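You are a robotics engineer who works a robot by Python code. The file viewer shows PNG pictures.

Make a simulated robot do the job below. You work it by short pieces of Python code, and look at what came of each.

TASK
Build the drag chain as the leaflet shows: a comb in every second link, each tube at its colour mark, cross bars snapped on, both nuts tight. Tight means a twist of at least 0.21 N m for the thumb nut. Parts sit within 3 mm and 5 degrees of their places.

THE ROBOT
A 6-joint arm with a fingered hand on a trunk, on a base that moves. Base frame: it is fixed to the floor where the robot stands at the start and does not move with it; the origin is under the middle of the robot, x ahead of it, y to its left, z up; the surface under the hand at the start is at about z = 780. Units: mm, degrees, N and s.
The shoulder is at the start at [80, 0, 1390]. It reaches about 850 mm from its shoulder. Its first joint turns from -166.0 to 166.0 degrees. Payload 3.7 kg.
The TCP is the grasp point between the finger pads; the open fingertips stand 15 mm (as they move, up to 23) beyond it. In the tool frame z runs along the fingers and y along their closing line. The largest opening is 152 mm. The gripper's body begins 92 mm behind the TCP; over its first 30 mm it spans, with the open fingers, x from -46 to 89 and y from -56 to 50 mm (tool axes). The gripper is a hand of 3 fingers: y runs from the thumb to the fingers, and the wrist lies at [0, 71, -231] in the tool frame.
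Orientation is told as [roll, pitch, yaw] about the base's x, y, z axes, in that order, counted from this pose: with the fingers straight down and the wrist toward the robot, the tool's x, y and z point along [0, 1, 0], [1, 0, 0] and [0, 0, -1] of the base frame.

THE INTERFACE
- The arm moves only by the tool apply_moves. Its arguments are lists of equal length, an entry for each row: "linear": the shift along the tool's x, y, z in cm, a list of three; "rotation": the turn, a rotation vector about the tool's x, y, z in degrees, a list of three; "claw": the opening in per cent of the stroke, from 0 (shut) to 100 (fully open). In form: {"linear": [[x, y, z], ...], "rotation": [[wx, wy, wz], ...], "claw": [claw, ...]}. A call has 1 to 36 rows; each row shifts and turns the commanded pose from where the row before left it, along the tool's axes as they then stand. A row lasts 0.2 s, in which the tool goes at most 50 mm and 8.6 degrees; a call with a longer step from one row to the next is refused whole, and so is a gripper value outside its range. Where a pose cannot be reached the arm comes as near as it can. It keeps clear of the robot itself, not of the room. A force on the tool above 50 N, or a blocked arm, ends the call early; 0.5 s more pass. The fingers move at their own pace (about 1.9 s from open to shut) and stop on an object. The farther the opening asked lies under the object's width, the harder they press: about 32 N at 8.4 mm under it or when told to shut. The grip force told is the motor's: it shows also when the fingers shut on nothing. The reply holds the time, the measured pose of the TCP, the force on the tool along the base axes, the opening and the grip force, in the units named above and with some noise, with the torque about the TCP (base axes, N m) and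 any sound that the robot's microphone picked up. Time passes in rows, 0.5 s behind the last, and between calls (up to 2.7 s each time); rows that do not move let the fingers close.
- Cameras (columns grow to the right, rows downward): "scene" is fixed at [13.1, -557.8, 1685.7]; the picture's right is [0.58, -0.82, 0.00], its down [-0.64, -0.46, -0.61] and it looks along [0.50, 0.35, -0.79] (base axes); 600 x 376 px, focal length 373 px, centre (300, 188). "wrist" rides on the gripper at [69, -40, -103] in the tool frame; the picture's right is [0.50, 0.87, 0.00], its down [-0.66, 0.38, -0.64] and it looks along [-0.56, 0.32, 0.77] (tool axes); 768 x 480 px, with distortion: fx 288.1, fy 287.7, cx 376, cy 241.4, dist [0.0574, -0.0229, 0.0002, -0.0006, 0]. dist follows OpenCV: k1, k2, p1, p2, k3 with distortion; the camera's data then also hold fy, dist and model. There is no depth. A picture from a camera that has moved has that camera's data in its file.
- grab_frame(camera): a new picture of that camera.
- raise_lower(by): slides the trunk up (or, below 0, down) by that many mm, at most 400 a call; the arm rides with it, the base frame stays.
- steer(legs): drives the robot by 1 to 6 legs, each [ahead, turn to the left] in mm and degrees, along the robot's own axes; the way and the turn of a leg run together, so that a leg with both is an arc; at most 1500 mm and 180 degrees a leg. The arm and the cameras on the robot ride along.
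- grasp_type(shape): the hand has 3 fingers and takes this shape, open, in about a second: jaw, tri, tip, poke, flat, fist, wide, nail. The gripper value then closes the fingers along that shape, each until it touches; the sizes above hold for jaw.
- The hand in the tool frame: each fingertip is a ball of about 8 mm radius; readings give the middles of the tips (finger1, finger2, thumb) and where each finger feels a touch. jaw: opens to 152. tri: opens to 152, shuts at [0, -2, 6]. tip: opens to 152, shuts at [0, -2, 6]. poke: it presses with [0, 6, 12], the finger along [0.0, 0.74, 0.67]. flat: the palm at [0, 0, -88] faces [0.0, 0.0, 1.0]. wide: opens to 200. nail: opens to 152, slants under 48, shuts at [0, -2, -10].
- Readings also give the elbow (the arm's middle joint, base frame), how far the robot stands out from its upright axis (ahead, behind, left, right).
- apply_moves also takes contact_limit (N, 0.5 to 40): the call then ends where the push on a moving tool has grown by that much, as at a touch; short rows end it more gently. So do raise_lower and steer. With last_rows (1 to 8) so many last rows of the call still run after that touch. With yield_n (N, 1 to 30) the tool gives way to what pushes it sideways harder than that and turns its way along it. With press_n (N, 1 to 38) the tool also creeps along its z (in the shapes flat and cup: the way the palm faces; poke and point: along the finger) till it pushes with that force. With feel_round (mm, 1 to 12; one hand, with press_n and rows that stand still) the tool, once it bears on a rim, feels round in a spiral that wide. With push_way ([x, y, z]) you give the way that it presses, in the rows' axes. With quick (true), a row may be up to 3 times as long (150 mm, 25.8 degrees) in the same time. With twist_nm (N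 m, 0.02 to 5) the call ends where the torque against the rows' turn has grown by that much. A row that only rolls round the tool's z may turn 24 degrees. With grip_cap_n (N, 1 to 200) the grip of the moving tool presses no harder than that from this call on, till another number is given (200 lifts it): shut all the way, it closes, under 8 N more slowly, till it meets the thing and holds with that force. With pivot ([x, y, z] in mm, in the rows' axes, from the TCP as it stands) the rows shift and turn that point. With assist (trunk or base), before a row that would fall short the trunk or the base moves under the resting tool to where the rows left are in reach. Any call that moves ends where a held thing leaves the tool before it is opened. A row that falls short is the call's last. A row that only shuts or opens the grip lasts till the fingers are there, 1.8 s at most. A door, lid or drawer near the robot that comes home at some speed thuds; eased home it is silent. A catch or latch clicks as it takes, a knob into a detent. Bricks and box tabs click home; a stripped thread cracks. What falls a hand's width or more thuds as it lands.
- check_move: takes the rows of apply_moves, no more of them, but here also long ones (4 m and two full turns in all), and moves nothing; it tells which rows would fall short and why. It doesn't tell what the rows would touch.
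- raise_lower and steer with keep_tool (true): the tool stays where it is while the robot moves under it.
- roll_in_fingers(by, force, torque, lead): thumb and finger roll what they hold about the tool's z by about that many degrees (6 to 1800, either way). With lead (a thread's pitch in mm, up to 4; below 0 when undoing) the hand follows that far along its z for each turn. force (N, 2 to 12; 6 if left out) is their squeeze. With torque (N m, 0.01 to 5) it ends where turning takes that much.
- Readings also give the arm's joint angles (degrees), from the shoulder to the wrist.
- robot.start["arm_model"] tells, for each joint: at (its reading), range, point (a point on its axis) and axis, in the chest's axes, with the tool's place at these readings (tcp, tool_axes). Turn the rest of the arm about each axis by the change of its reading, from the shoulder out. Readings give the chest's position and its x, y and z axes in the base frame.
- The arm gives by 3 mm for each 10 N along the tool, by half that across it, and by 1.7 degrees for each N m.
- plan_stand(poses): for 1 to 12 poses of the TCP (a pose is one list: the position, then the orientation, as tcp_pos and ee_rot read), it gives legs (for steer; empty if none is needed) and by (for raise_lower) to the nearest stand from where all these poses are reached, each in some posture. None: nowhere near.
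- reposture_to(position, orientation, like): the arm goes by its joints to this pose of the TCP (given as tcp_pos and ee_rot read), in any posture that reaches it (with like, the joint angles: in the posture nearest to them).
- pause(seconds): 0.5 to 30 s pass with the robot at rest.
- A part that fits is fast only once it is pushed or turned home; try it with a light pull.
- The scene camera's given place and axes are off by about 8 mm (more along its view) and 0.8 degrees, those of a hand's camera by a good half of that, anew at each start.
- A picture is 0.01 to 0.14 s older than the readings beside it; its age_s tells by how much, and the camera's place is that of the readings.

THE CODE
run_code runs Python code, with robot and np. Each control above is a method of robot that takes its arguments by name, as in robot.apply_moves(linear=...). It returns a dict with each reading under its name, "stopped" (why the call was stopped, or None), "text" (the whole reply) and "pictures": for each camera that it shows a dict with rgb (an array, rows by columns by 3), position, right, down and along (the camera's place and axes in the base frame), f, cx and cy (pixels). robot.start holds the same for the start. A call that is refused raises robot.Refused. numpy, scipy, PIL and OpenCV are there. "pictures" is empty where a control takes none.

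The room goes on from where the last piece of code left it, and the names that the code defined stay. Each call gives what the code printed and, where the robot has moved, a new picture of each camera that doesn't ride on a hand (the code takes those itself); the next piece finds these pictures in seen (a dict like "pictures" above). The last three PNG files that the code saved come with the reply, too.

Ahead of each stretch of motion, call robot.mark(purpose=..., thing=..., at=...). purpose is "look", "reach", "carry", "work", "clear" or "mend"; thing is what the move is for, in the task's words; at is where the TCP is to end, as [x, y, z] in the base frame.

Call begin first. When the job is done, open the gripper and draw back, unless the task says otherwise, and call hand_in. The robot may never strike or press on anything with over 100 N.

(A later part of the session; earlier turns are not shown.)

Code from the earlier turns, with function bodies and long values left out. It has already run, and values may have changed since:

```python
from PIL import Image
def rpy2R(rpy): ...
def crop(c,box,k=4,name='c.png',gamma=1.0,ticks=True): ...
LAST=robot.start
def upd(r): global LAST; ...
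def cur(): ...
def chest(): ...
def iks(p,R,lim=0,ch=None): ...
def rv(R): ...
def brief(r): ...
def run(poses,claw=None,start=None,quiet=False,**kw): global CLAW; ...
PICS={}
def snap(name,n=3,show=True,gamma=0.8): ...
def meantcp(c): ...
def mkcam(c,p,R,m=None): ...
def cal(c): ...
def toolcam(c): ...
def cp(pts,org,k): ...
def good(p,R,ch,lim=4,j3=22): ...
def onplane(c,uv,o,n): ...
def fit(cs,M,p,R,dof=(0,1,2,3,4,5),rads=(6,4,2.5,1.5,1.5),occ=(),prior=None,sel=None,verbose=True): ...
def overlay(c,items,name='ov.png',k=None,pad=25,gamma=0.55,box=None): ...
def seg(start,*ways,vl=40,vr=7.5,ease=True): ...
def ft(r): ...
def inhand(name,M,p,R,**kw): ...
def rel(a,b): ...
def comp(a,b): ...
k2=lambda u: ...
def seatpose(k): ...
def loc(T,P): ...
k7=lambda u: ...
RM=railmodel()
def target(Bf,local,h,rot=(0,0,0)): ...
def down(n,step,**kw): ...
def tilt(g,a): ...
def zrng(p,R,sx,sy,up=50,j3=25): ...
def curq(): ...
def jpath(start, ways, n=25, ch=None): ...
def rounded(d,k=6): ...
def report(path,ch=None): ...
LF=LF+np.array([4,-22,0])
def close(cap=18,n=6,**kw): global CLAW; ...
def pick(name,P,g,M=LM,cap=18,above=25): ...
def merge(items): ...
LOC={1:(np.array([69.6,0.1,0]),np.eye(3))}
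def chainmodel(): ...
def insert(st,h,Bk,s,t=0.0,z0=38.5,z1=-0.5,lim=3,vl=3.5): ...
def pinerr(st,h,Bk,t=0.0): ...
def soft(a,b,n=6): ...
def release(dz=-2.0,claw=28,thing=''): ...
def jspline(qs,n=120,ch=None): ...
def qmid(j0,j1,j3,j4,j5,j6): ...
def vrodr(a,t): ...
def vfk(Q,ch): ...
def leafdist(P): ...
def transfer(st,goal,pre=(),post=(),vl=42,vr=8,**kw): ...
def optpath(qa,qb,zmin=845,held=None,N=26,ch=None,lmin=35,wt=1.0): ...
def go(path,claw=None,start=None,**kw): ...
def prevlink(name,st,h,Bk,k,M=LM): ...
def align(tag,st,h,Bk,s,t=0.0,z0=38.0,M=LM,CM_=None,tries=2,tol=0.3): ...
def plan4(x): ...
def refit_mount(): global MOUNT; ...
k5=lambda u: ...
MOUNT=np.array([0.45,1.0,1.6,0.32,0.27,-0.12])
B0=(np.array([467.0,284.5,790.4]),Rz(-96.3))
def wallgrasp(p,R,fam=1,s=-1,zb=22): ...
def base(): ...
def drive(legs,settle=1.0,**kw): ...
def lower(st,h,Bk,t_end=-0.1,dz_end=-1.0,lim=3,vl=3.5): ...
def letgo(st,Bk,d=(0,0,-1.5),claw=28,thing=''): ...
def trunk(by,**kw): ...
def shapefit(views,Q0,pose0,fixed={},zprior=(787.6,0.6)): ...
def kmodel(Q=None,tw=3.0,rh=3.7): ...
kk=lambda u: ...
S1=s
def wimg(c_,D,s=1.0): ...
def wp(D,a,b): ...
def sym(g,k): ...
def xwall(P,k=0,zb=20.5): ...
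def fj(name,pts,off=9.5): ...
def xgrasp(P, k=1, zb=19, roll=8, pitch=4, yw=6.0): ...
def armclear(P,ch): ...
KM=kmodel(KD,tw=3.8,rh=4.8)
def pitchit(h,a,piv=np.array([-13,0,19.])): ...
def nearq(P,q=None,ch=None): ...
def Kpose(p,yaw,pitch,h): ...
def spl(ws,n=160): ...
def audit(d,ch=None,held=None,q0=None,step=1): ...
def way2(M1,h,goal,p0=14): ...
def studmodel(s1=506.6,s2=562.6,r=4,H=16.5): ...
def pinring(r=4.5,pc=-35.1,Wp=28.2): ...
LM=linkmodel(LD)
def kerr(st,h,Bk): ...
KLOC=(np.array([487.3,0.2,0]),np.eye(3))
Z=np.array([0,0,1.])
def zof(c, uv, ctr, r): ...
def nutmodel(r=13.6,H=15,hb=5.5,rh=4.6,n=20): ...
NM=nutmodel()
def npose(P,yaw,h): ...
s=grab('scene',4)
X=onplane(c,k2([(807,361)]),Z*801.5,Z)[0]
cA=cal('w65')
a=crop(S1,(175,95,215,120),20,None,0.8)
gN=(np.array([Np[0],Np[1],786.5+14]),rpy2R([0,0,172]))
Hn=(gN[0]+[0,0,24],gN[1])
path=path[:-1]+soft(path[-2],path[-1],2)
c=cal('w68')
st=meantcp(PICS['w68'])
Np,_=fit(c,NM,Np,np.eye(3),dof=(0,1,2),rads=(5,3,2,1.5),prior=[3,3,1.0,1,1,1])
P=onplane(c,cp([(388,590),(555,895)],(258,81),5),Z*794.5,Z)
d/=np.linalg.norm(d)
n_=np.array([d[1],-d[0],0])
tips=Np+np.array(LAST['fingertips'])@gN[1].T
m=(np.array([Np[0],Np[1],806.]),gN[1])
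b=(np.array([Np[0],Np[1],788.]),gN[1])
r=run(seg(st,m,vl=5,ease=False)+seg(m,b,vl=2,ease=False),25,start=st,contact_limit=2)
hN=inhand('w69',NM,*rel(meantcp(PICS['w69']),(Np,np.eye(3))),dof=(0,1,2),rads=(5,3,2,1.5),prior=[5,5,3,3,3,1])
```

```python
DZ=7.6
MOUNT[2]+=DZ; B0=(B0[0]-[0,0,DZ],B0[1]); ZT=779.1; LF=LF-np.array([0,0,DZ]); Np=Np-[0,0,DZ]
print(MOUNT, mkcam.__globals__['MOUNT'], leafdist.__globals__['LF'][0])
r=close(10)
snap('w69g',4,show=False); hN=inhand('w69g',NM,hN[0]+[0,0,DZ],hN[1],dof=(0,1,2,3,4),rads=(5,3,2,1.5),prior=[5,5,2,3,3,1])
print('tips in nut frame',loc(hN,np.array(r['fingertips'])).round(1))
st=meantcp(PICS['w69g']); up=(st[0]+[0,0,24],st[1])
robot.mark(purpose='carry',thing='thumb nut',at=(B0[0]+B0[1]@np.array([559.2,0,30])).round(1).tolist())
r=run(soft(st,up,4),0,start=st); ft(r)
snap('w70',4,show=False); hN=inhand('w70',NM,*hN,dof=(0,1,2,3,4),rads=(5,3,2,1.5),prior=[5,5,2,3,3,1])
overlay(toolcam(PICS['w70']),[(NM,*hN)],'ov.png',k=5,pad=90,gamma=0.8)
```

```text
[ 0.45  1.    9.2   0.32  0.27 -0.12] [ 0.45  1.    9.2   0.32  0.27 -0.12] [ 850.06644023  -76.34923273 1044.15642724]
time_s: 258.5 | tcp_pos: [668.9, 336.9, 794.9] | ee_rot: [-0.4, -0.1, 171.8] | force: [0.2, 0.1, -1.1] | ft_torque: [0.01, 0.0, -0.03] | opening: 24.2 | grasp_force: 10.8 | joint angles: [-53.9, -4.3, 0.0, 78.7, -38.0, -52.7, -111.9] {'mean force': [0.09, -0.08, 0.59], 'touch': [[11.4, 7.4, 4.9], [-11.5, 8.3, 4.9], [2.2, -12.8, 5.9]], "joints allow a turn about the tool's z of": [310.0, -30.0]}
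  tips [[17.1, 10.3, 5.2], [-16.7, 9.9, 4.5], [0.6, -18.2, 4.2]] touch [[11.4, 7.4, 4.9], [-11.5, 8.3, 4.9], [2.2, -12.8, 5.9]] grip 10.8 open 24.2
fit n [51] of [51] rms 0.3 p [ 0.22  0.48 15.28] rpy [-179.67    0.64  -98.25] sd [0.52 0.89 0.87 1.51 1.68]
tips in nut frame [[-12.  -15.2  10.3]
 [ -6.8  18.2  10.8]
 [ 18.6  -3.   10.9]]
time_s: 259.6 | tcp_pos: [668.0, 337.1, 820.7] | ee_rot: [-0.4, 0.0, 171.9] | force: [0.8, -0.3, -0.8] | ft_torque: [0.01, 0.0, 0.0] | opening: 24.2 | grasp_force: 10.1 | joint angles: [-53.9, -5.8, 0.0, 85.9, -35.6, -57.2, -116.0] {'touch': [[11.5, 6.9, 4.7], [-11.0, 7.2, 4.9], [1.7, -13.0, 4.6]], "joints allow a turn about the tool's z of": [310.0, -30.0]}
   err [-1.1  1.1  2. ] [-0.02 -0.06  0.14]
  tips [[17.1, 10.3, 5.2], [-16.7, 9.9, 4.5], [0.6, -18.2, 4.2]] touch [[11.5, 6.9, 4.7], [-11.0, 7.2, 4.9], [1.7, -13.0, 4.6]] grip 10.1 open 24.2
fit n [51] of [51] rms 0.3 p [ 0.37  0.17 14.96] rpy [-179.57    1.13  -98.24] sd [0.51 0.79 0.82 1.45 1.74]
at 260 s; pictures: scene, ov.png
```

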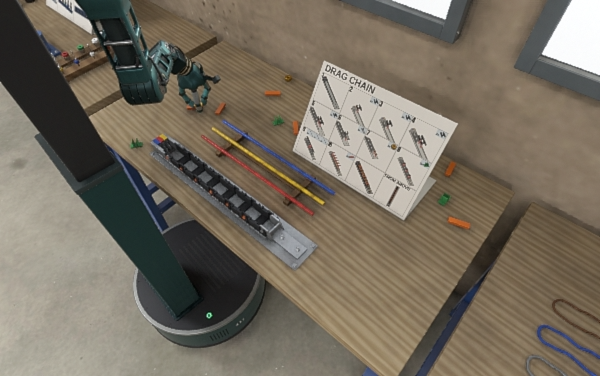

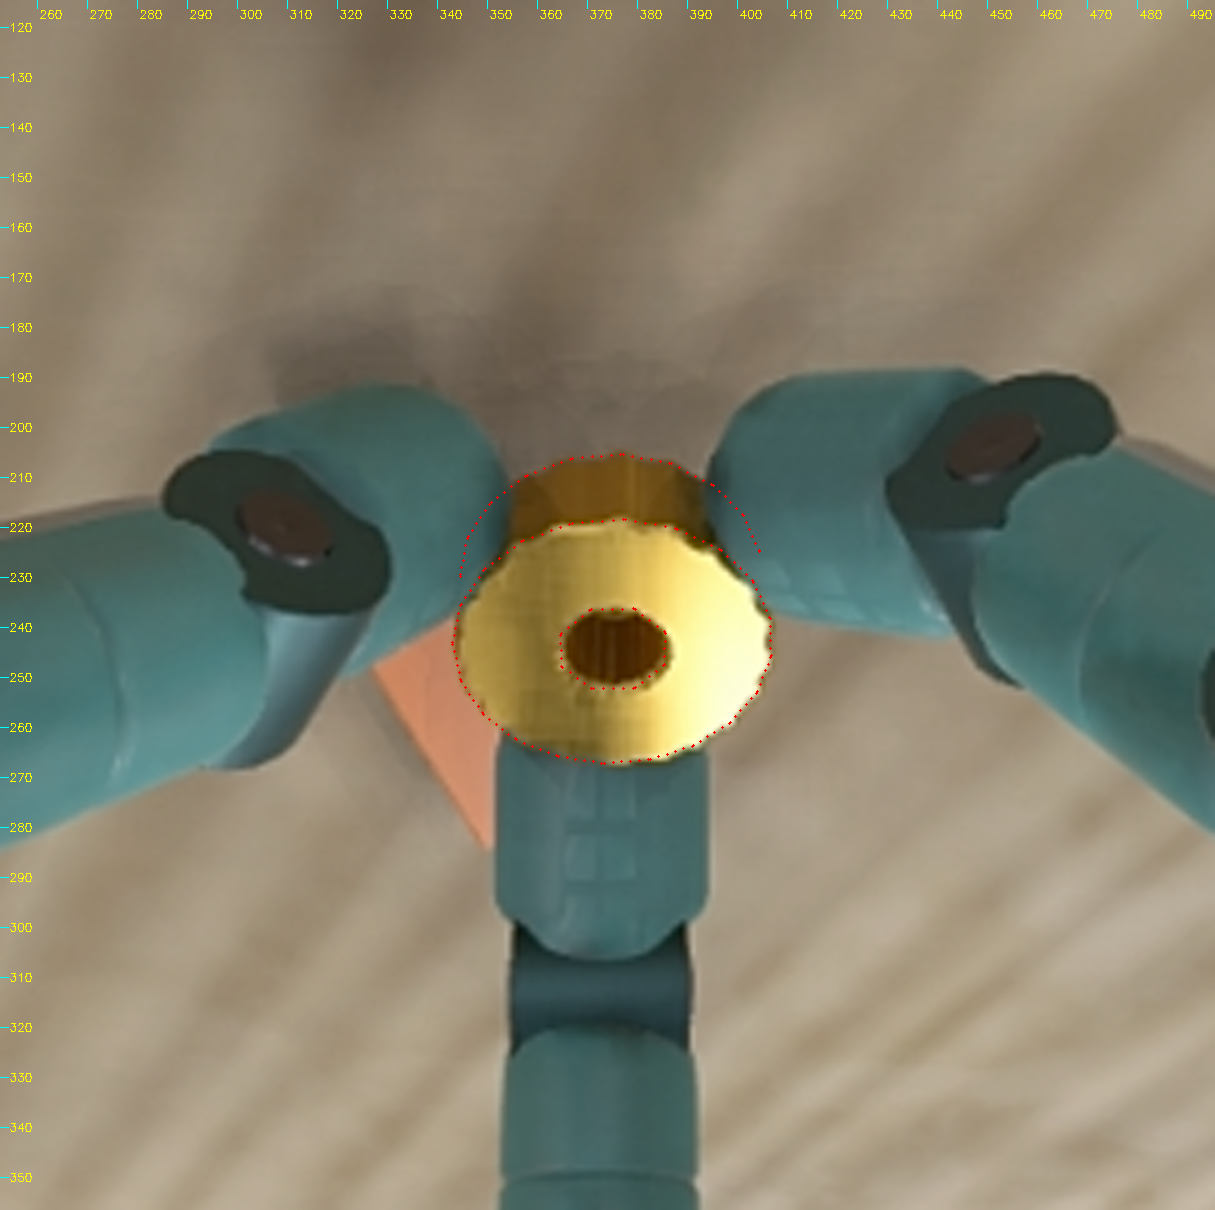

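```python
S2=B0[0]+B0[1]@np.array([559.2,0,0]); S1_=B0[0]+B0[1]@np.array([503.2,0,0])
st=meantcp(PICS['w70']); goal=npose(S2+[0,0,17+12],54,hN)
path=transfer(st,goal,pre=[(st[0]+[0,0,14],st[1])],post=[(goal[0]+[0,0,12],goal[1])],zmin=838,vl=38)
r=go(path,0,st); ft(r)
KMs=merge([(KM,*KLOC),(LM,*LOC[6])]); SM=studmodel(503.3,559.3,4,17)
def nutmeasure(name,hN,Bk):
    snap(name,4,show=False); st=meantcp(PICS[name]); c=cal(name)
    hN=inhand(name,NM,*hN,dof=(0,1,2,3,4),rads=(4,2.5,1.5),prior=[3,3,0.7,2,2,1])
    Bk=fit(c,KMs,*Bk,dof=(0,1,2,5),rads=(6,4,2.5,1.5,1.5),occ=[(NM,*comp(st,hN))],prior=[3,3,3,1,1,1])
    a=rel(Bk,comp(st,hN)); print('nut in rail',a[0].round(2),a[1][:,2].round(3),'tcp in rail',rel(Bk,st)[0].round(2))
    overlay(c,[(KMs,*Bk),(NM,*comp(st,hN)),(SM,*Bk)],'ov.png',k=4,box=(250,60,620,330),gamma=0.8); return st,hN,Bk
st,hN,Bk=nutmeasure('w71',hN,B0)
```

```text
low z [816, 835, 843, 842, 839, 838, 838, 838, 838, 838, 840, 842, 844, 843, 837] leaf 43.0 wall 287.0 elbow z 1131.0 tilt 6.0 q [ -54.   -7.   57.  -34.  -66. -131.] [  73.   19.   95.  -31.  -50. -118.]
rows 23 feasible True
time_s: 264.7 | tcp_pos: [406.6, -272.5, 827.7] | ee_rot: [0.1, 0.0, 54.5] | force: [0.1, -0.2, 0.0] | ft_torque: [0.03, -0.03, -0.05] | opening: 24.2 | grasp_force: 10.3 | joint angles: [72.7, 20.3, 0.0, 53.7, -34.8, -47.5, -121.2] {'touch': [[11.7, 7.4, 5.1], [-10.8, 8.0, 5.3], [1.3, -13.1, 5.0]], "joints allow a turn about the tool's z of": [40.0, -30.0]}
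   err [ 0.8 -0.8  0.9] [0.06 0.08 0.5 ]
  tips [[17.1, 10.3, 5.2], [-16.0, 9.6, 5.5], [0.6, -18.2, 4.2]] touch [[11.7, 7.4, 5.1], [-10.8, 8.0, 5.3], [1.3, -13.1, 5.0]] grip 10.3 open 24.2
fit n [45] of [45] rms 0.27 p [ 0.3   0.08 14.99] rpy [-179.61    1.22  -98.24] sd [0.41 0.58 0.56 1.27 1.41]
fit n [505] of [577] rms 0.34 p [466.75 282.23 781.68] rpy [  0.     0.   -96.32] sd [0.15 0.46 0.17 0.06]
nut in rail [558.08   1.14  31.55] [-0.02   0.002  1.   ] tcp in rail [558.33   1.37  46.54]
at 265 s; pictures: scene, ov.png
```

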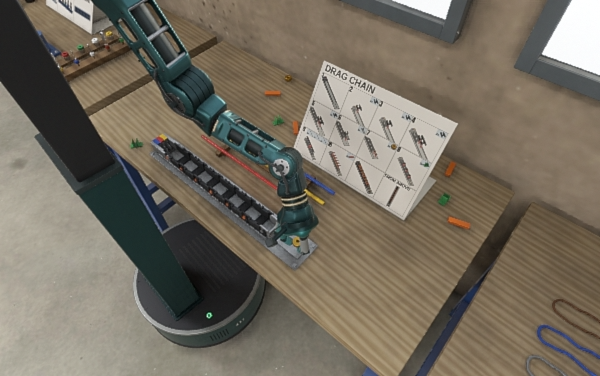

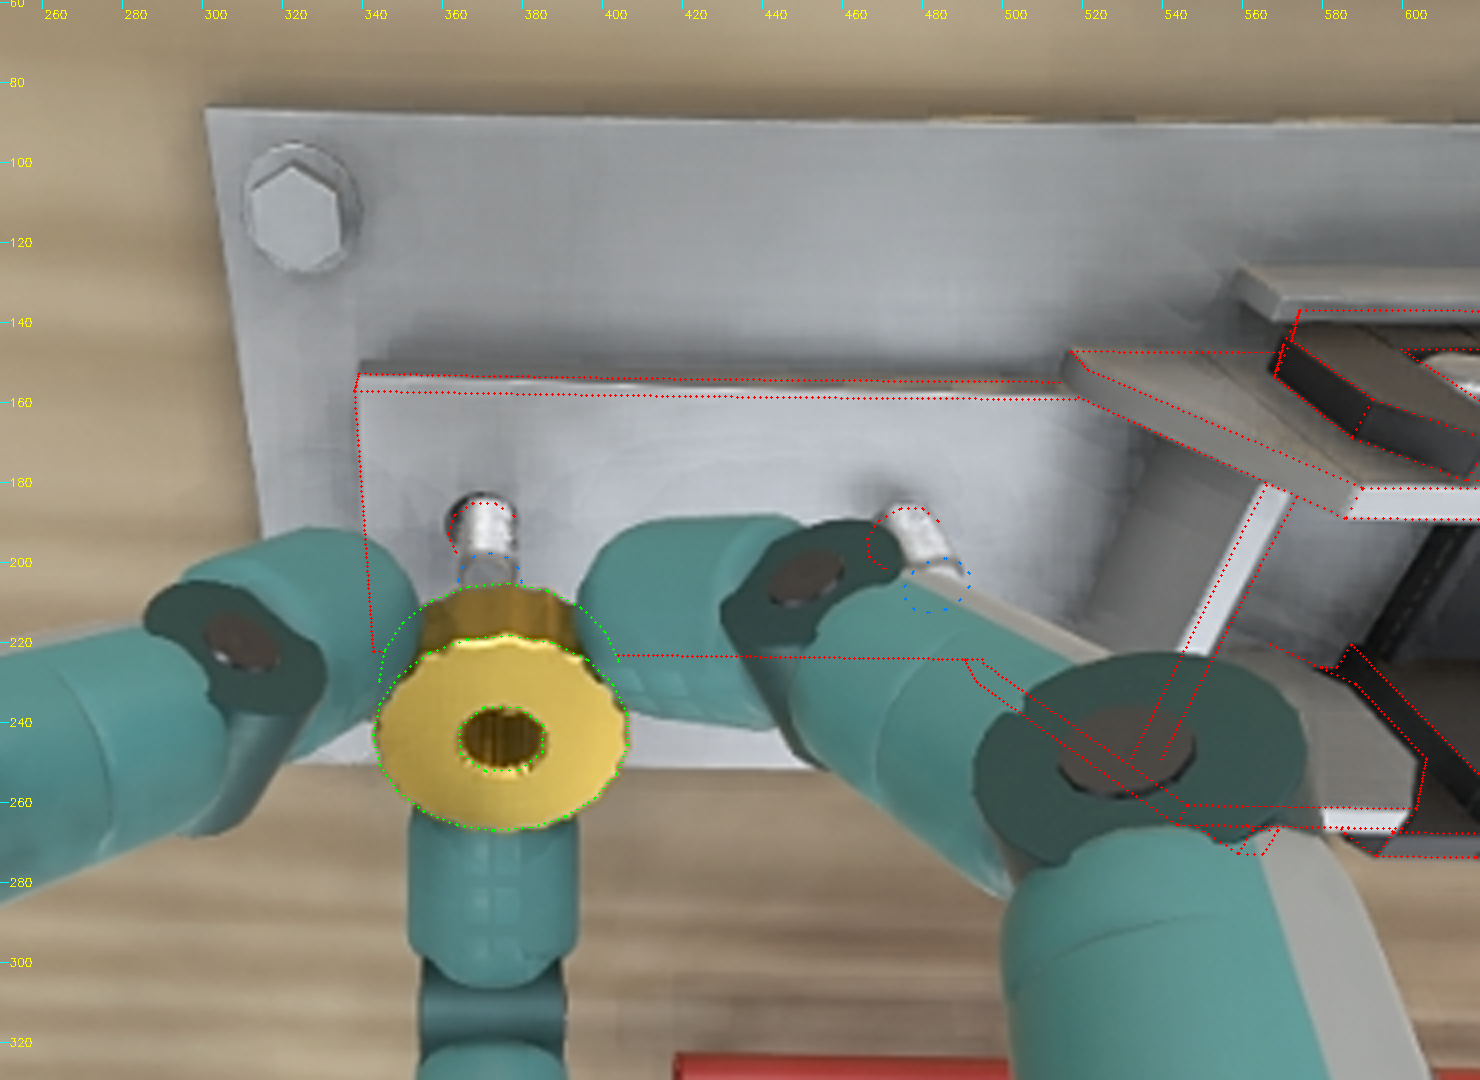

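```python
c=cal('w71'); Nw=comp(st,hN)
Kw=fit(c,KM,*comp(Bk,KLOC),dof=(0,1,2,5),rads=(3,2,1.5,1.5),occ=[(NM,*Nw),(LM,*comp(Bk,LOC[6]))],prior=[3,3,3,1,1,1])
Br=fit(c,RM,*Bk,dof=(1,2,5),rads=(5,3,2,1.5),occ=[(NM,*Nw),(KM,*Kw),(LM,*comp(Bk,LOC[6]))],prior=[3,3,1.5,1,1,1])
print('bracket in rail',rel(Br,Kw)[0].round(2),rv(rel(Br,Kw)[1]).round(2),'nut in rail',rel(Br,Nw)[0].round(2),'nut in bracket',rel(Kw,Nw)[0].round(2))
overlay(c,[(KM,*Kw),(NM,*Nw),(SM,*Br)],'ov.png',k=12,box=(335,145,415,225),gamma=1.2)
```

```text
fit n [298] of [309] rms 0.27 p [ 413.4  -202.33  780.72] rpy [  0.     0.   -97.42] sd [0.13 0.12 0.21 0.09]
fit n [311] of [357] rms 0.3 p [467.49 282.15 782.66] rpy [  0.     0.   -96.57] sd [0.37 0.31 0.04]
bracket in rail [487.48   1.7   -1.93] [ 0.    0.   -0.84] nut in rail [558.07   2.87  30.57] nut in bracket [70.56  2.21 32.5 ]
at 265 s; pictures: ov.png
```

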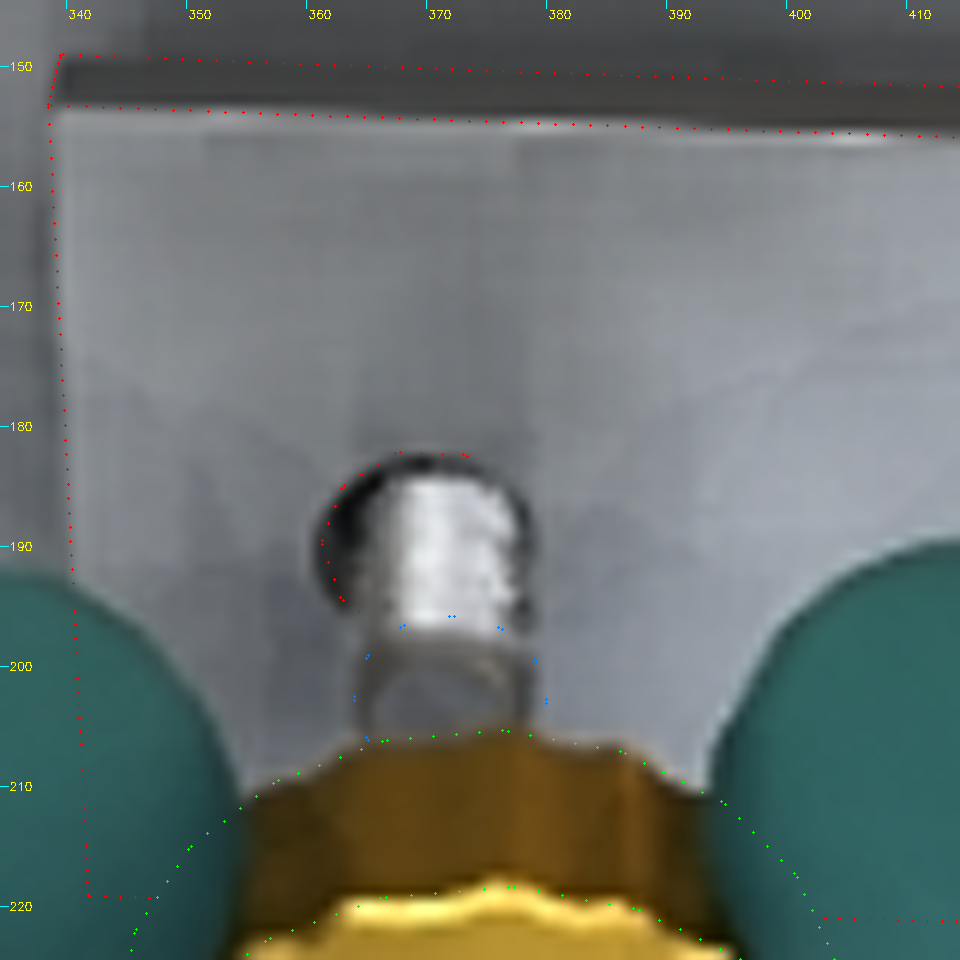

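```python
def nutk(name,hN,Kw,show=False):
    snap(name,4,show=show); st=meantcp(PICS[name]); c=cal(name)
    hN=inhand(name,NM,*hN,dof=(0,1,2,3,4),rads=(4,2.5,1.5),prior=[3,3,0.7,2,2,1],verbose=False); Nw=comp(st,hN)
    Kw=fit(c,KM,*Kw,dof=(0,1,2,5),rads=(4,3,2,1.5,1.5),occ=[(NM,*Nw),(LM,*comp(Kw,(np.array([-68.7,0,0]),np.eye(3))))],prior=[3,3,2,1,1,1])
    a=rel(Kw,Nw); print('nut in bracket',a[0].round(2),a[1][:,2].round(3),'tcp',rel(Kw,st)[0].round(2),'in hand',hN[0].round(2))
    overlay(c,[(KM,*Kw),(NM,*Nw)],'ov.png',k=4,box=(250,100,620,330),gamma=0.9); return st,hN,Kw,a
a=rel(Kw,comp(st,hN)); T2=np.array([72.05,0.15])
b=(st[0]+Kw[1]@np.array([T2[0]-a[0][0],T2[1]-a[0][1],21-a[0][2]]),st[1])
r=run(soft(st,b,6),0,start=st)
st,hN,Kw,a=nutk('w72',hN,Kw)
```

```text
time_s: 266.3 | tcp_pos: [405.9, -274.6, 816.7] | ee_rot: [0.1, 0.0, 54.5] | force: [-0.5, -0.1, -1.4] | ft_torque: [0.0, -0.01, -0.02] | opening: 24.2 | grasp_force: 9.9 | joint angles: [73.0, 22.0, 0.0, 48.1, -37.0, -44.0, -118.2] {'touch': [[12.0, 7.0, 4.6], [-10.4, 7.9, 5.4], [1.5, -13.4, 4.9]], "joints allow a turn about the tool's z of": [30.0, -30.0]}
   err [ 1.5 -0.5 -0. ] [-0.08  0.06  0.05]
fit n [204] of [240] rms 0.25 p [ 414.57 -202.67  781.22] rpy [  0.     0.   -97.33] sd [0.18 0.16 0.25 0.12]
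nut in bracket [72.06  0.06 20.18] [-0.021  0.001  1.   ] tcp [72.11  0.28 35.21] in hand [ 0.21 -0.07 15.03]
at 266 s; pictures: scene, ov.png
```

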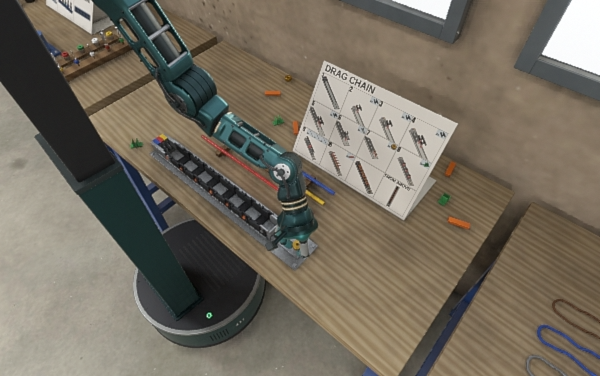

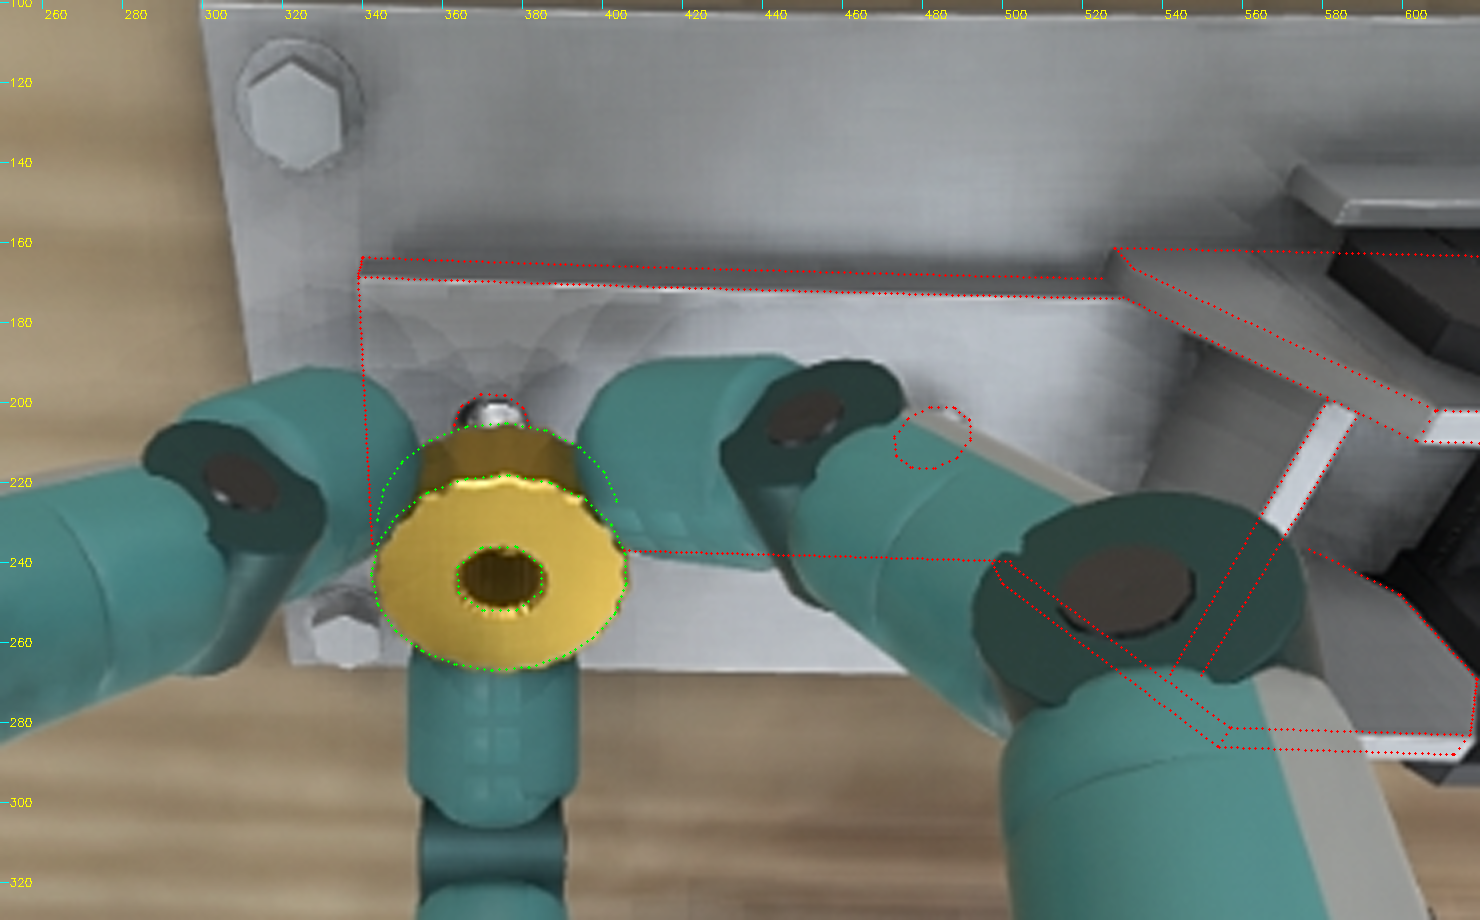

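```python
b=(st[0]+[0,0,-15.5],st[1])
r=run(seg(st,b,vl=1.5,ease=False),0,start=st,contact_limit=3); ft(r)
st,hN,Kw,a=nutk('w73',hN,Kw)
```

```text
time_s: 268.3 | tcp_pos: [405.4, -273.6, 809.2] | ee_rot: [0.1, -0.2, 54.5] | force: [-2.5, -0.7, -1.1] | ft_torque: [-0.01, -0.01, 0.03] | opening: 23.9 | grasp_force: 9.8 | joint angles: [73.0, 23.1, 0.0, 44.3, -38.8, -41.9, -115.9] {'stopped': "stopped in row 7: the force on the tool changed by as much as was asked; the commanded pose now lies on the row's line, as far along as the tool got", 'touch': [[11.9, 7.0, 5.3], [-11.2, 8.0, 6.2], [0.6, -13.0, 5.4]], "joints allow a turn about the tool's z of": [30.0, -30.0], 'stopped in row 7': "the force on the tool changed by as much as was asked; the commanded pose now lies on the row's line, as far along as the tool got"}
   err [-0.2  0.6  8.3] [ 0.15 -0.05  0.03]
  tips [[17.1, 10.3, 5.2], [-15.6, 9.0, 5.9], [0.6, -18.2, 4.2]] touch [[11.9, 7.0, 5.3], [-11.2, 8.0, 6.2], [0.6, -13.0, 5.4]] grip 9.8 open 23.9
fit n [188] of [204] rms 0.24 p [ 414.18 -201.65  780.68] rpy [  0.     0.   -97.51] sd [0.29 0.22 0.37 0.13]
nut in bracket [72.4  -0.77 12.43] [-0.022  0.005  1.   ] tcp [72.62 -0.09 27.58] in hand [ 0.67 -0.17 15.16]
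at 268 s; pictures: scene, ov.png
```

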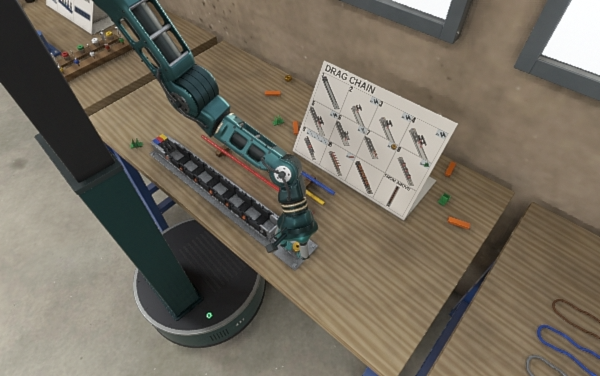

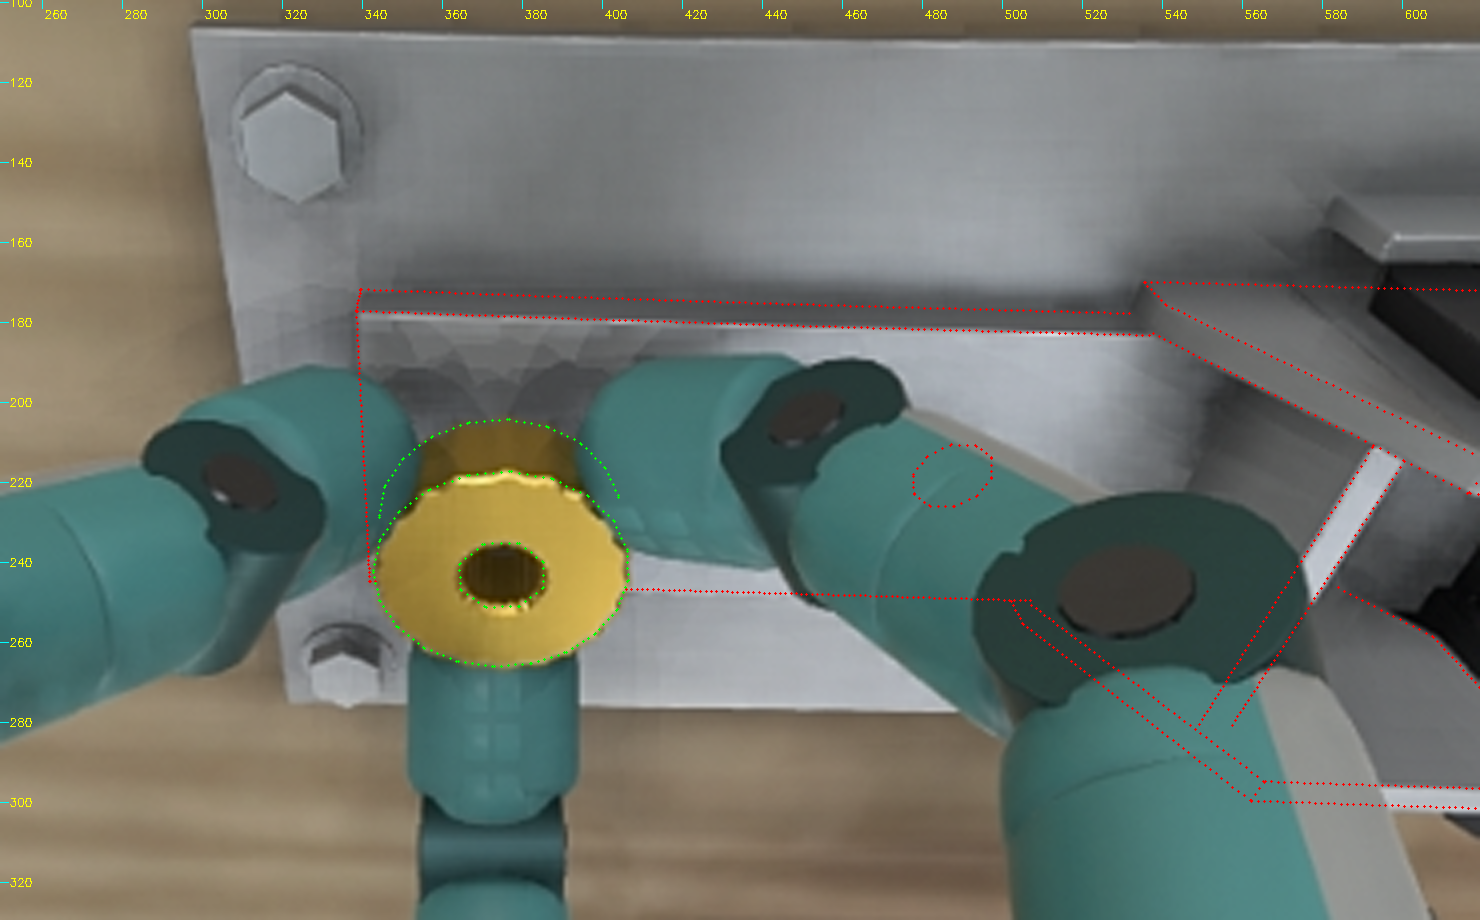

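```python
robot.mark(purpose='work',thing='thumb nut',at=(st[0]-[0,0,7]).round(1).tolist())
r=upd(robot.apply_moves(linear=[[0,0,0]]*5,rotation=[[0,0,0]]*5,claw=[0]*5,press_n=3,yield_n=1)); brief(r); ft(r)
st,hN,Kw,a=nutk('w74',hN,Kw)
crop(PICS['w51'],(490,35,545,80),20,'c.png',2.0)
```

```text
time_s: 269.4 | tcp_pos: [405.3, -273.8, 808.9] | ee_rot: [0.1, -0.2, 54.5] | force: [-0.9, 0.4, 0.5] | ft_torque: [-0.02, -0.01, -0.01] | opening: 23.7 | grasp_force: 9.8 | joint angles: [73.1, 23.4, 0.0, 43.7, -38.9, -41.6, -115.7] {'mean force': [-1.39, 1.16, 2.35], 'touch': [[12.2, 7.6, 4.8], [-10.0, 8.7, 4.1], [1.0, -13.2, 5.7]], "joints allow a turn about the tool's z of": [30.0, -30.0]}
  tips [[17.1, 10.3, 5.2], [-16.1, 9.3, 4.8], [0.6, -18.2, 4.2]] touch [[12.2, 7.6, 4.8], [-10.0, 8.7, 4.1], [1.0, -13.2, 5.7]] grip 9.8 open 23.7
fit n [188] of [203] rms 0.23 p [ 414.19 -201.61  781.01] rpy [  0.     0.   -97.57] sd [0.21 0.17 0.29 0.14]
nut in bracket [72.44 -0.44 11.92] [-0.023  0.005  1.   ] tcp [72.84 -0.1  26.97] in hand [ 0.47  0.16 15.04]
at 269 s; pictures: scene, ov.png, c.png
```

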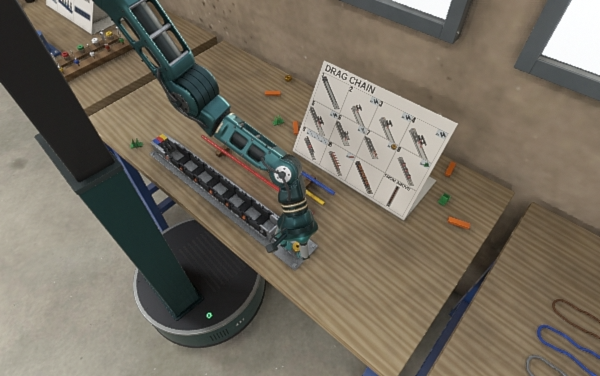

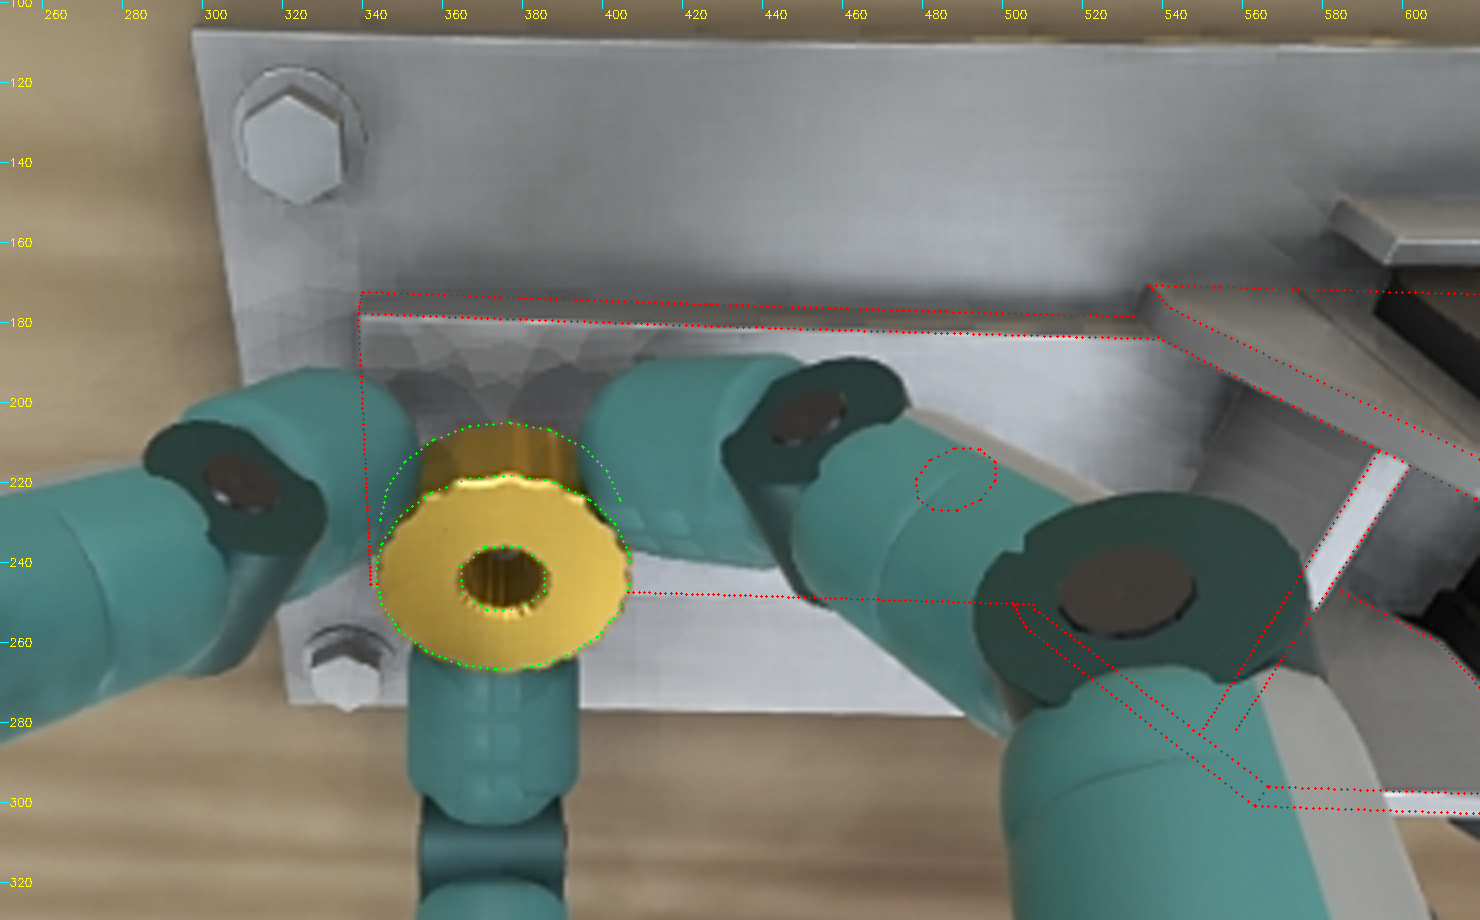

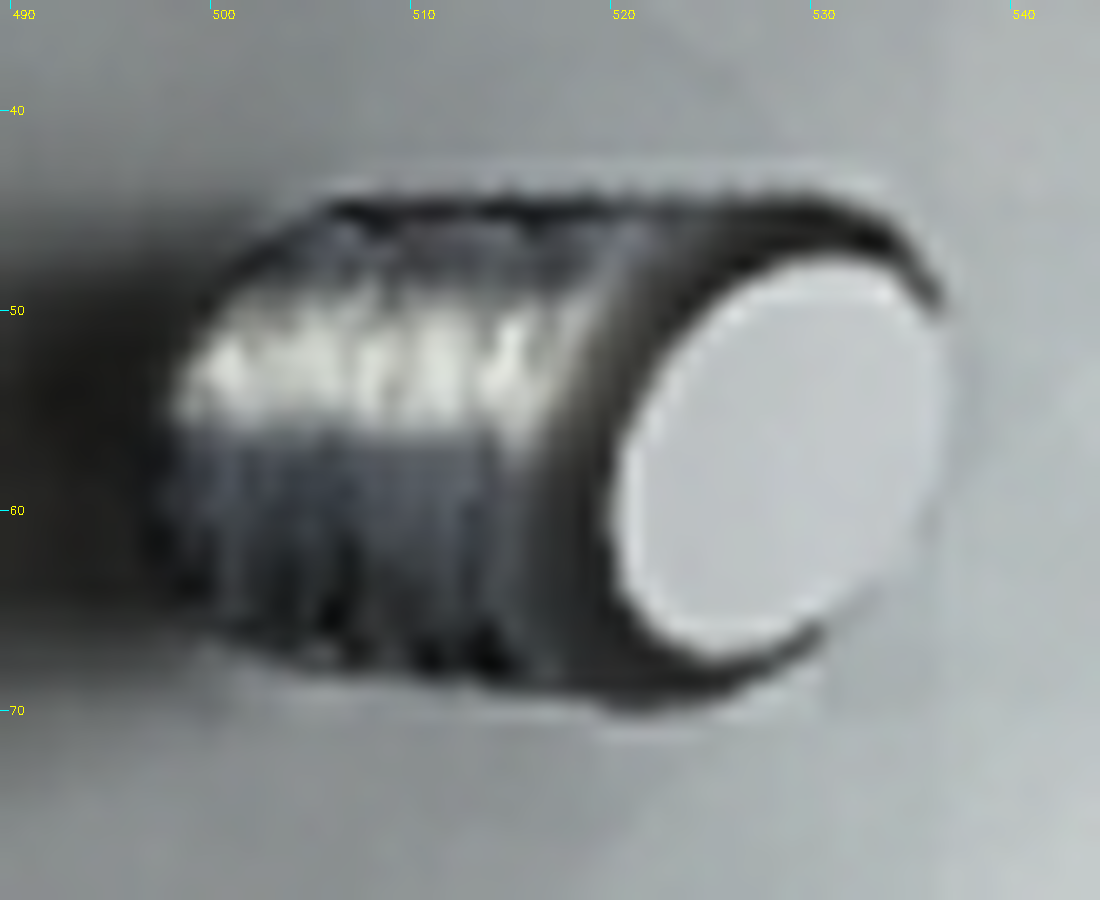

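```python
z0=a[0][2]
r=upd(robot.roll_in_fingers(by=360,force=6,torque=0.3,lead=1.5)); print(r['text'])
st,hN,Kw,a=nutk('w75',hN,Kw); print('sunk',z0-a[0][2])
```

```text
time_s: 272.1
tcp_pos: [405.2, -273.9, 808.9]
ee_rot: [0.1, -0.2, 54.5]
force: [-0.5, -0.2, 1.9]
mean force: [-0.16, 0.54, 1.71]
ft_torque: [-0.01, 0.0, 0.02]
opening: 23.8
grasp_force: 6.1
shape: tip
fingertips: [[17.1, 10.3, 5.2], [-16.8, 10.1, 6.2], [-0.2, -17.9, 6.3]]
touch: [[12.0, 7.3, 4.7], [-11.7, 7.8, 6.4], [2.3, -13.2, 6.0]]
joint angles: [73.1, 23.3, 0.0, 43.8, -38.9, -41.6, -115.7]
elbow: [425.2, 9.8, 1176.2]
trunk travel left (down, up): [-833.0, 7.0]
robot x, y, heading: [333.1, 191.3, -11.8]
stands out: [268.0, 268.0, 304.0, 505.0]
chest position: [332.6, 192.9, 1473.7]
chest axes: [[0.9786, -0.2058, 0.0001], [0.2058, 0.9786, -0.0001], [-0.0001, 0.0001, 1.0]]
fingers rolled: 0.0
strokes: 0
stopped: the arm has no room for the strokes
fit n [182] of [203] rms 0.23 p [ 414.2  -201.72  780.61] rpy [  0.     0.   -97.58] sd [0.23 0.19 0.31 0.14]
nut in bracket [72.45 -0.51 12.32] [-0.021  0.002  1.   ] tcp [72.85 -0.18 27.4 ] in hand [ 0.45  0.16 15.08]
sunk -0.3949901955839987
at 272 s; pictures: scene, ov.png
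```

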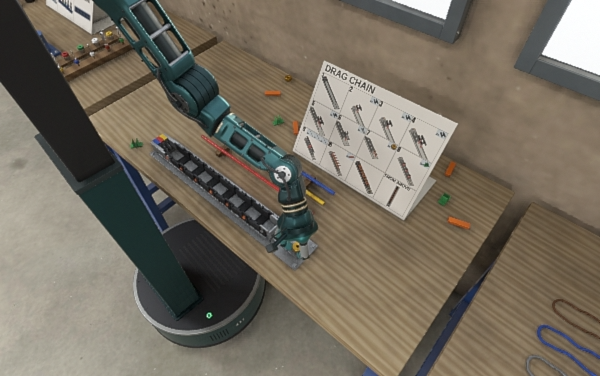

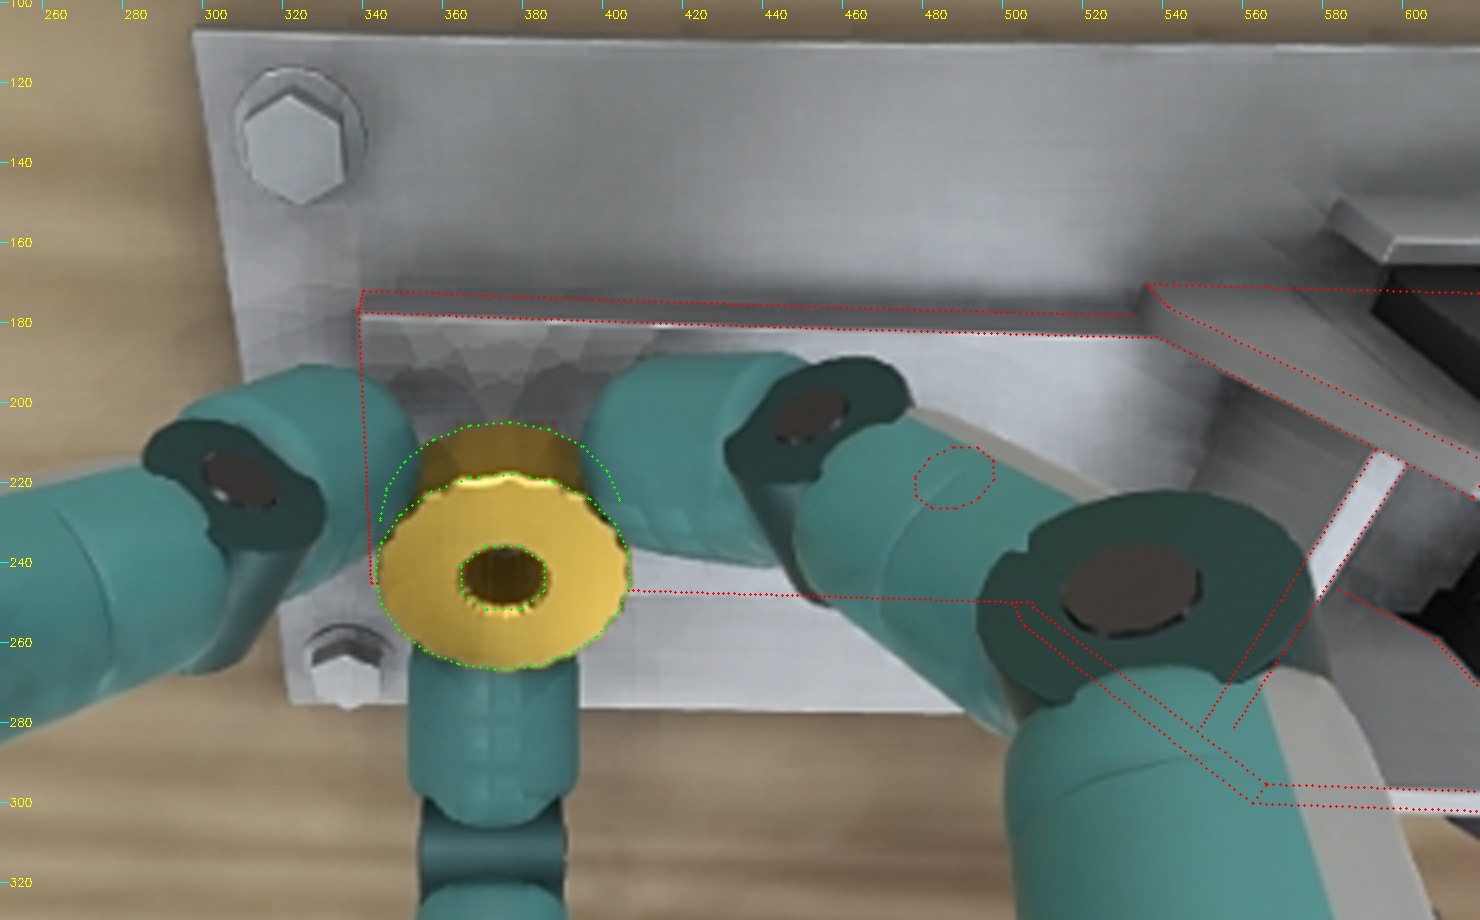

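```python
o,A=chest(); P2=st[0].copy(); P1=P2+Kw[1]@np.array([-56,0,0])
for P,nm in ((P2,'outer'),(P1,'inner')):
    print(nm)
    for zc in (1478,1460,1440,1420,1410,1400,1390,1380,1370,1350,1330,1300):
        ch=(np.array([o[0],o[1],zc]),A)
        print(zc,''.join('#' if good(P,rpy2R([0,0,y]),ch,2,8) and good(P-[0,0,7],rpy2R([0,0,y]),ch,2,8) else '.' for y in range(90,-271,-5)), [q.round().tolist() for q in iks(P,rpy2R([0,0,-90]),-15,ch) if q[5]<0][:1])
```

```text
outer
1478 ..#########...................................................##########. []
1460 ..############.............................................#############. []
1440 ..################......................................################. []
1420 ..##################.................................##################.. []
1410 ..####################.............................####################.. []
1400 ..#####################...........................#####################.. []
1390 ..#######################........................######################.. []
1380 ..########################.....................########################.. []
1370 ..##########################.................##########################.. []
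1350 ..##############################.........##############################.. [[79.0, 52.0, 0.0, 17.0, -0.0, -108.0, -1.0]]
1330 ..#######################........................######################.. [[79.0, 46.0, 0.0, 35.0, -1.0, -120.0, -1.0]]
1300 ..####################.............................####################.. [[79.0, 43.0, 0.0, 46.0, -1.0, -130.0, -1.0]]
inner
1478 .###################.................................###################. []
1460 ..######################.........................######################.. []
1440 ..##########################.................##########################.. []
1420 ..#####################################################################.. [[78.0, 38.0, 0.0, 29.0, 0.0, -107.0, 0.0]]
1410 ..#####################################################################.. [[78.0, 36.0, 0.0, 36.0, 0.0, -112.0, 0.0]]
1400 ..###########################...............###########################.. [[78.0, 34.0, 0.0, 42.0, 0.0, -116.0, 0.0]]
1390 ..#########################...................#########################.. [[78.0, 33.0, 0.0, 46.0, 0.0, -119.0, 0.0]]
1380 ..#######################.......................#######################.. [[78.0, 32.0, 0.0, 50.0, 0.0, -122.0, 0.0]]
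1370 ..######################.........................######################.. [[78.0, 31.0, 0.0, 53.0, 0.0, -125.0, 0.0]]
1350 ..#####################...........................#####################.. [[78.0, 31.0, 0.0, 59.0, 0.0, -130.0, 0.0]]
1330 ..###################...............................###################.. []
1300 ..#################...................................#################.. []
at 272 s; pictures: none, as the robot has not moved
```

```python
r=run([cur()],25,quiet=True); ft(r)
r=upd(robot.raise_lower(by=float(1347-chest()[0][2]),keep_tool=True)); brief(r); print(chest()[0])
st,hN,Kw,a=nutk('w76',hN,Kw)
```

```text
tips [[23.2, 13.9, 5.9], [-23.6, 13.3, 6.2], [-0.1, -27.5, 5.6]] touch None grip 0.0 open 38.6
time_s: 275.7 | tcp_pos: [404.0, -273.7, 807.9] | ee_rot: [0.0, 0.2, 54.3] | force: [-0.2, -0.5, -0.4] | ft_torque: [-0.04, 0.01, -0.02] | opening: 38.6 | grasp_force: 0.0 | joint angles: [73.1, 16.3, 0.0, 83.1, -26.7, -69.1, -136.4] {}
[ 333.2  192.2 1348.8]
fit n [181] of [198] rms 0.23 p [ 414.74 -202.15  780.76] rpy [  0.     0.   -97.49] sd [0.14 0.2  0.53 0.16]
nut in bracket [72.46 -0.68 12.55] [-0.032  0.003  0.999] tcp [72.33 -0.89 27.4 ] in hand [-0.24  0.03 14.85]
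at 276 s; pictures: scene, ov.png
```

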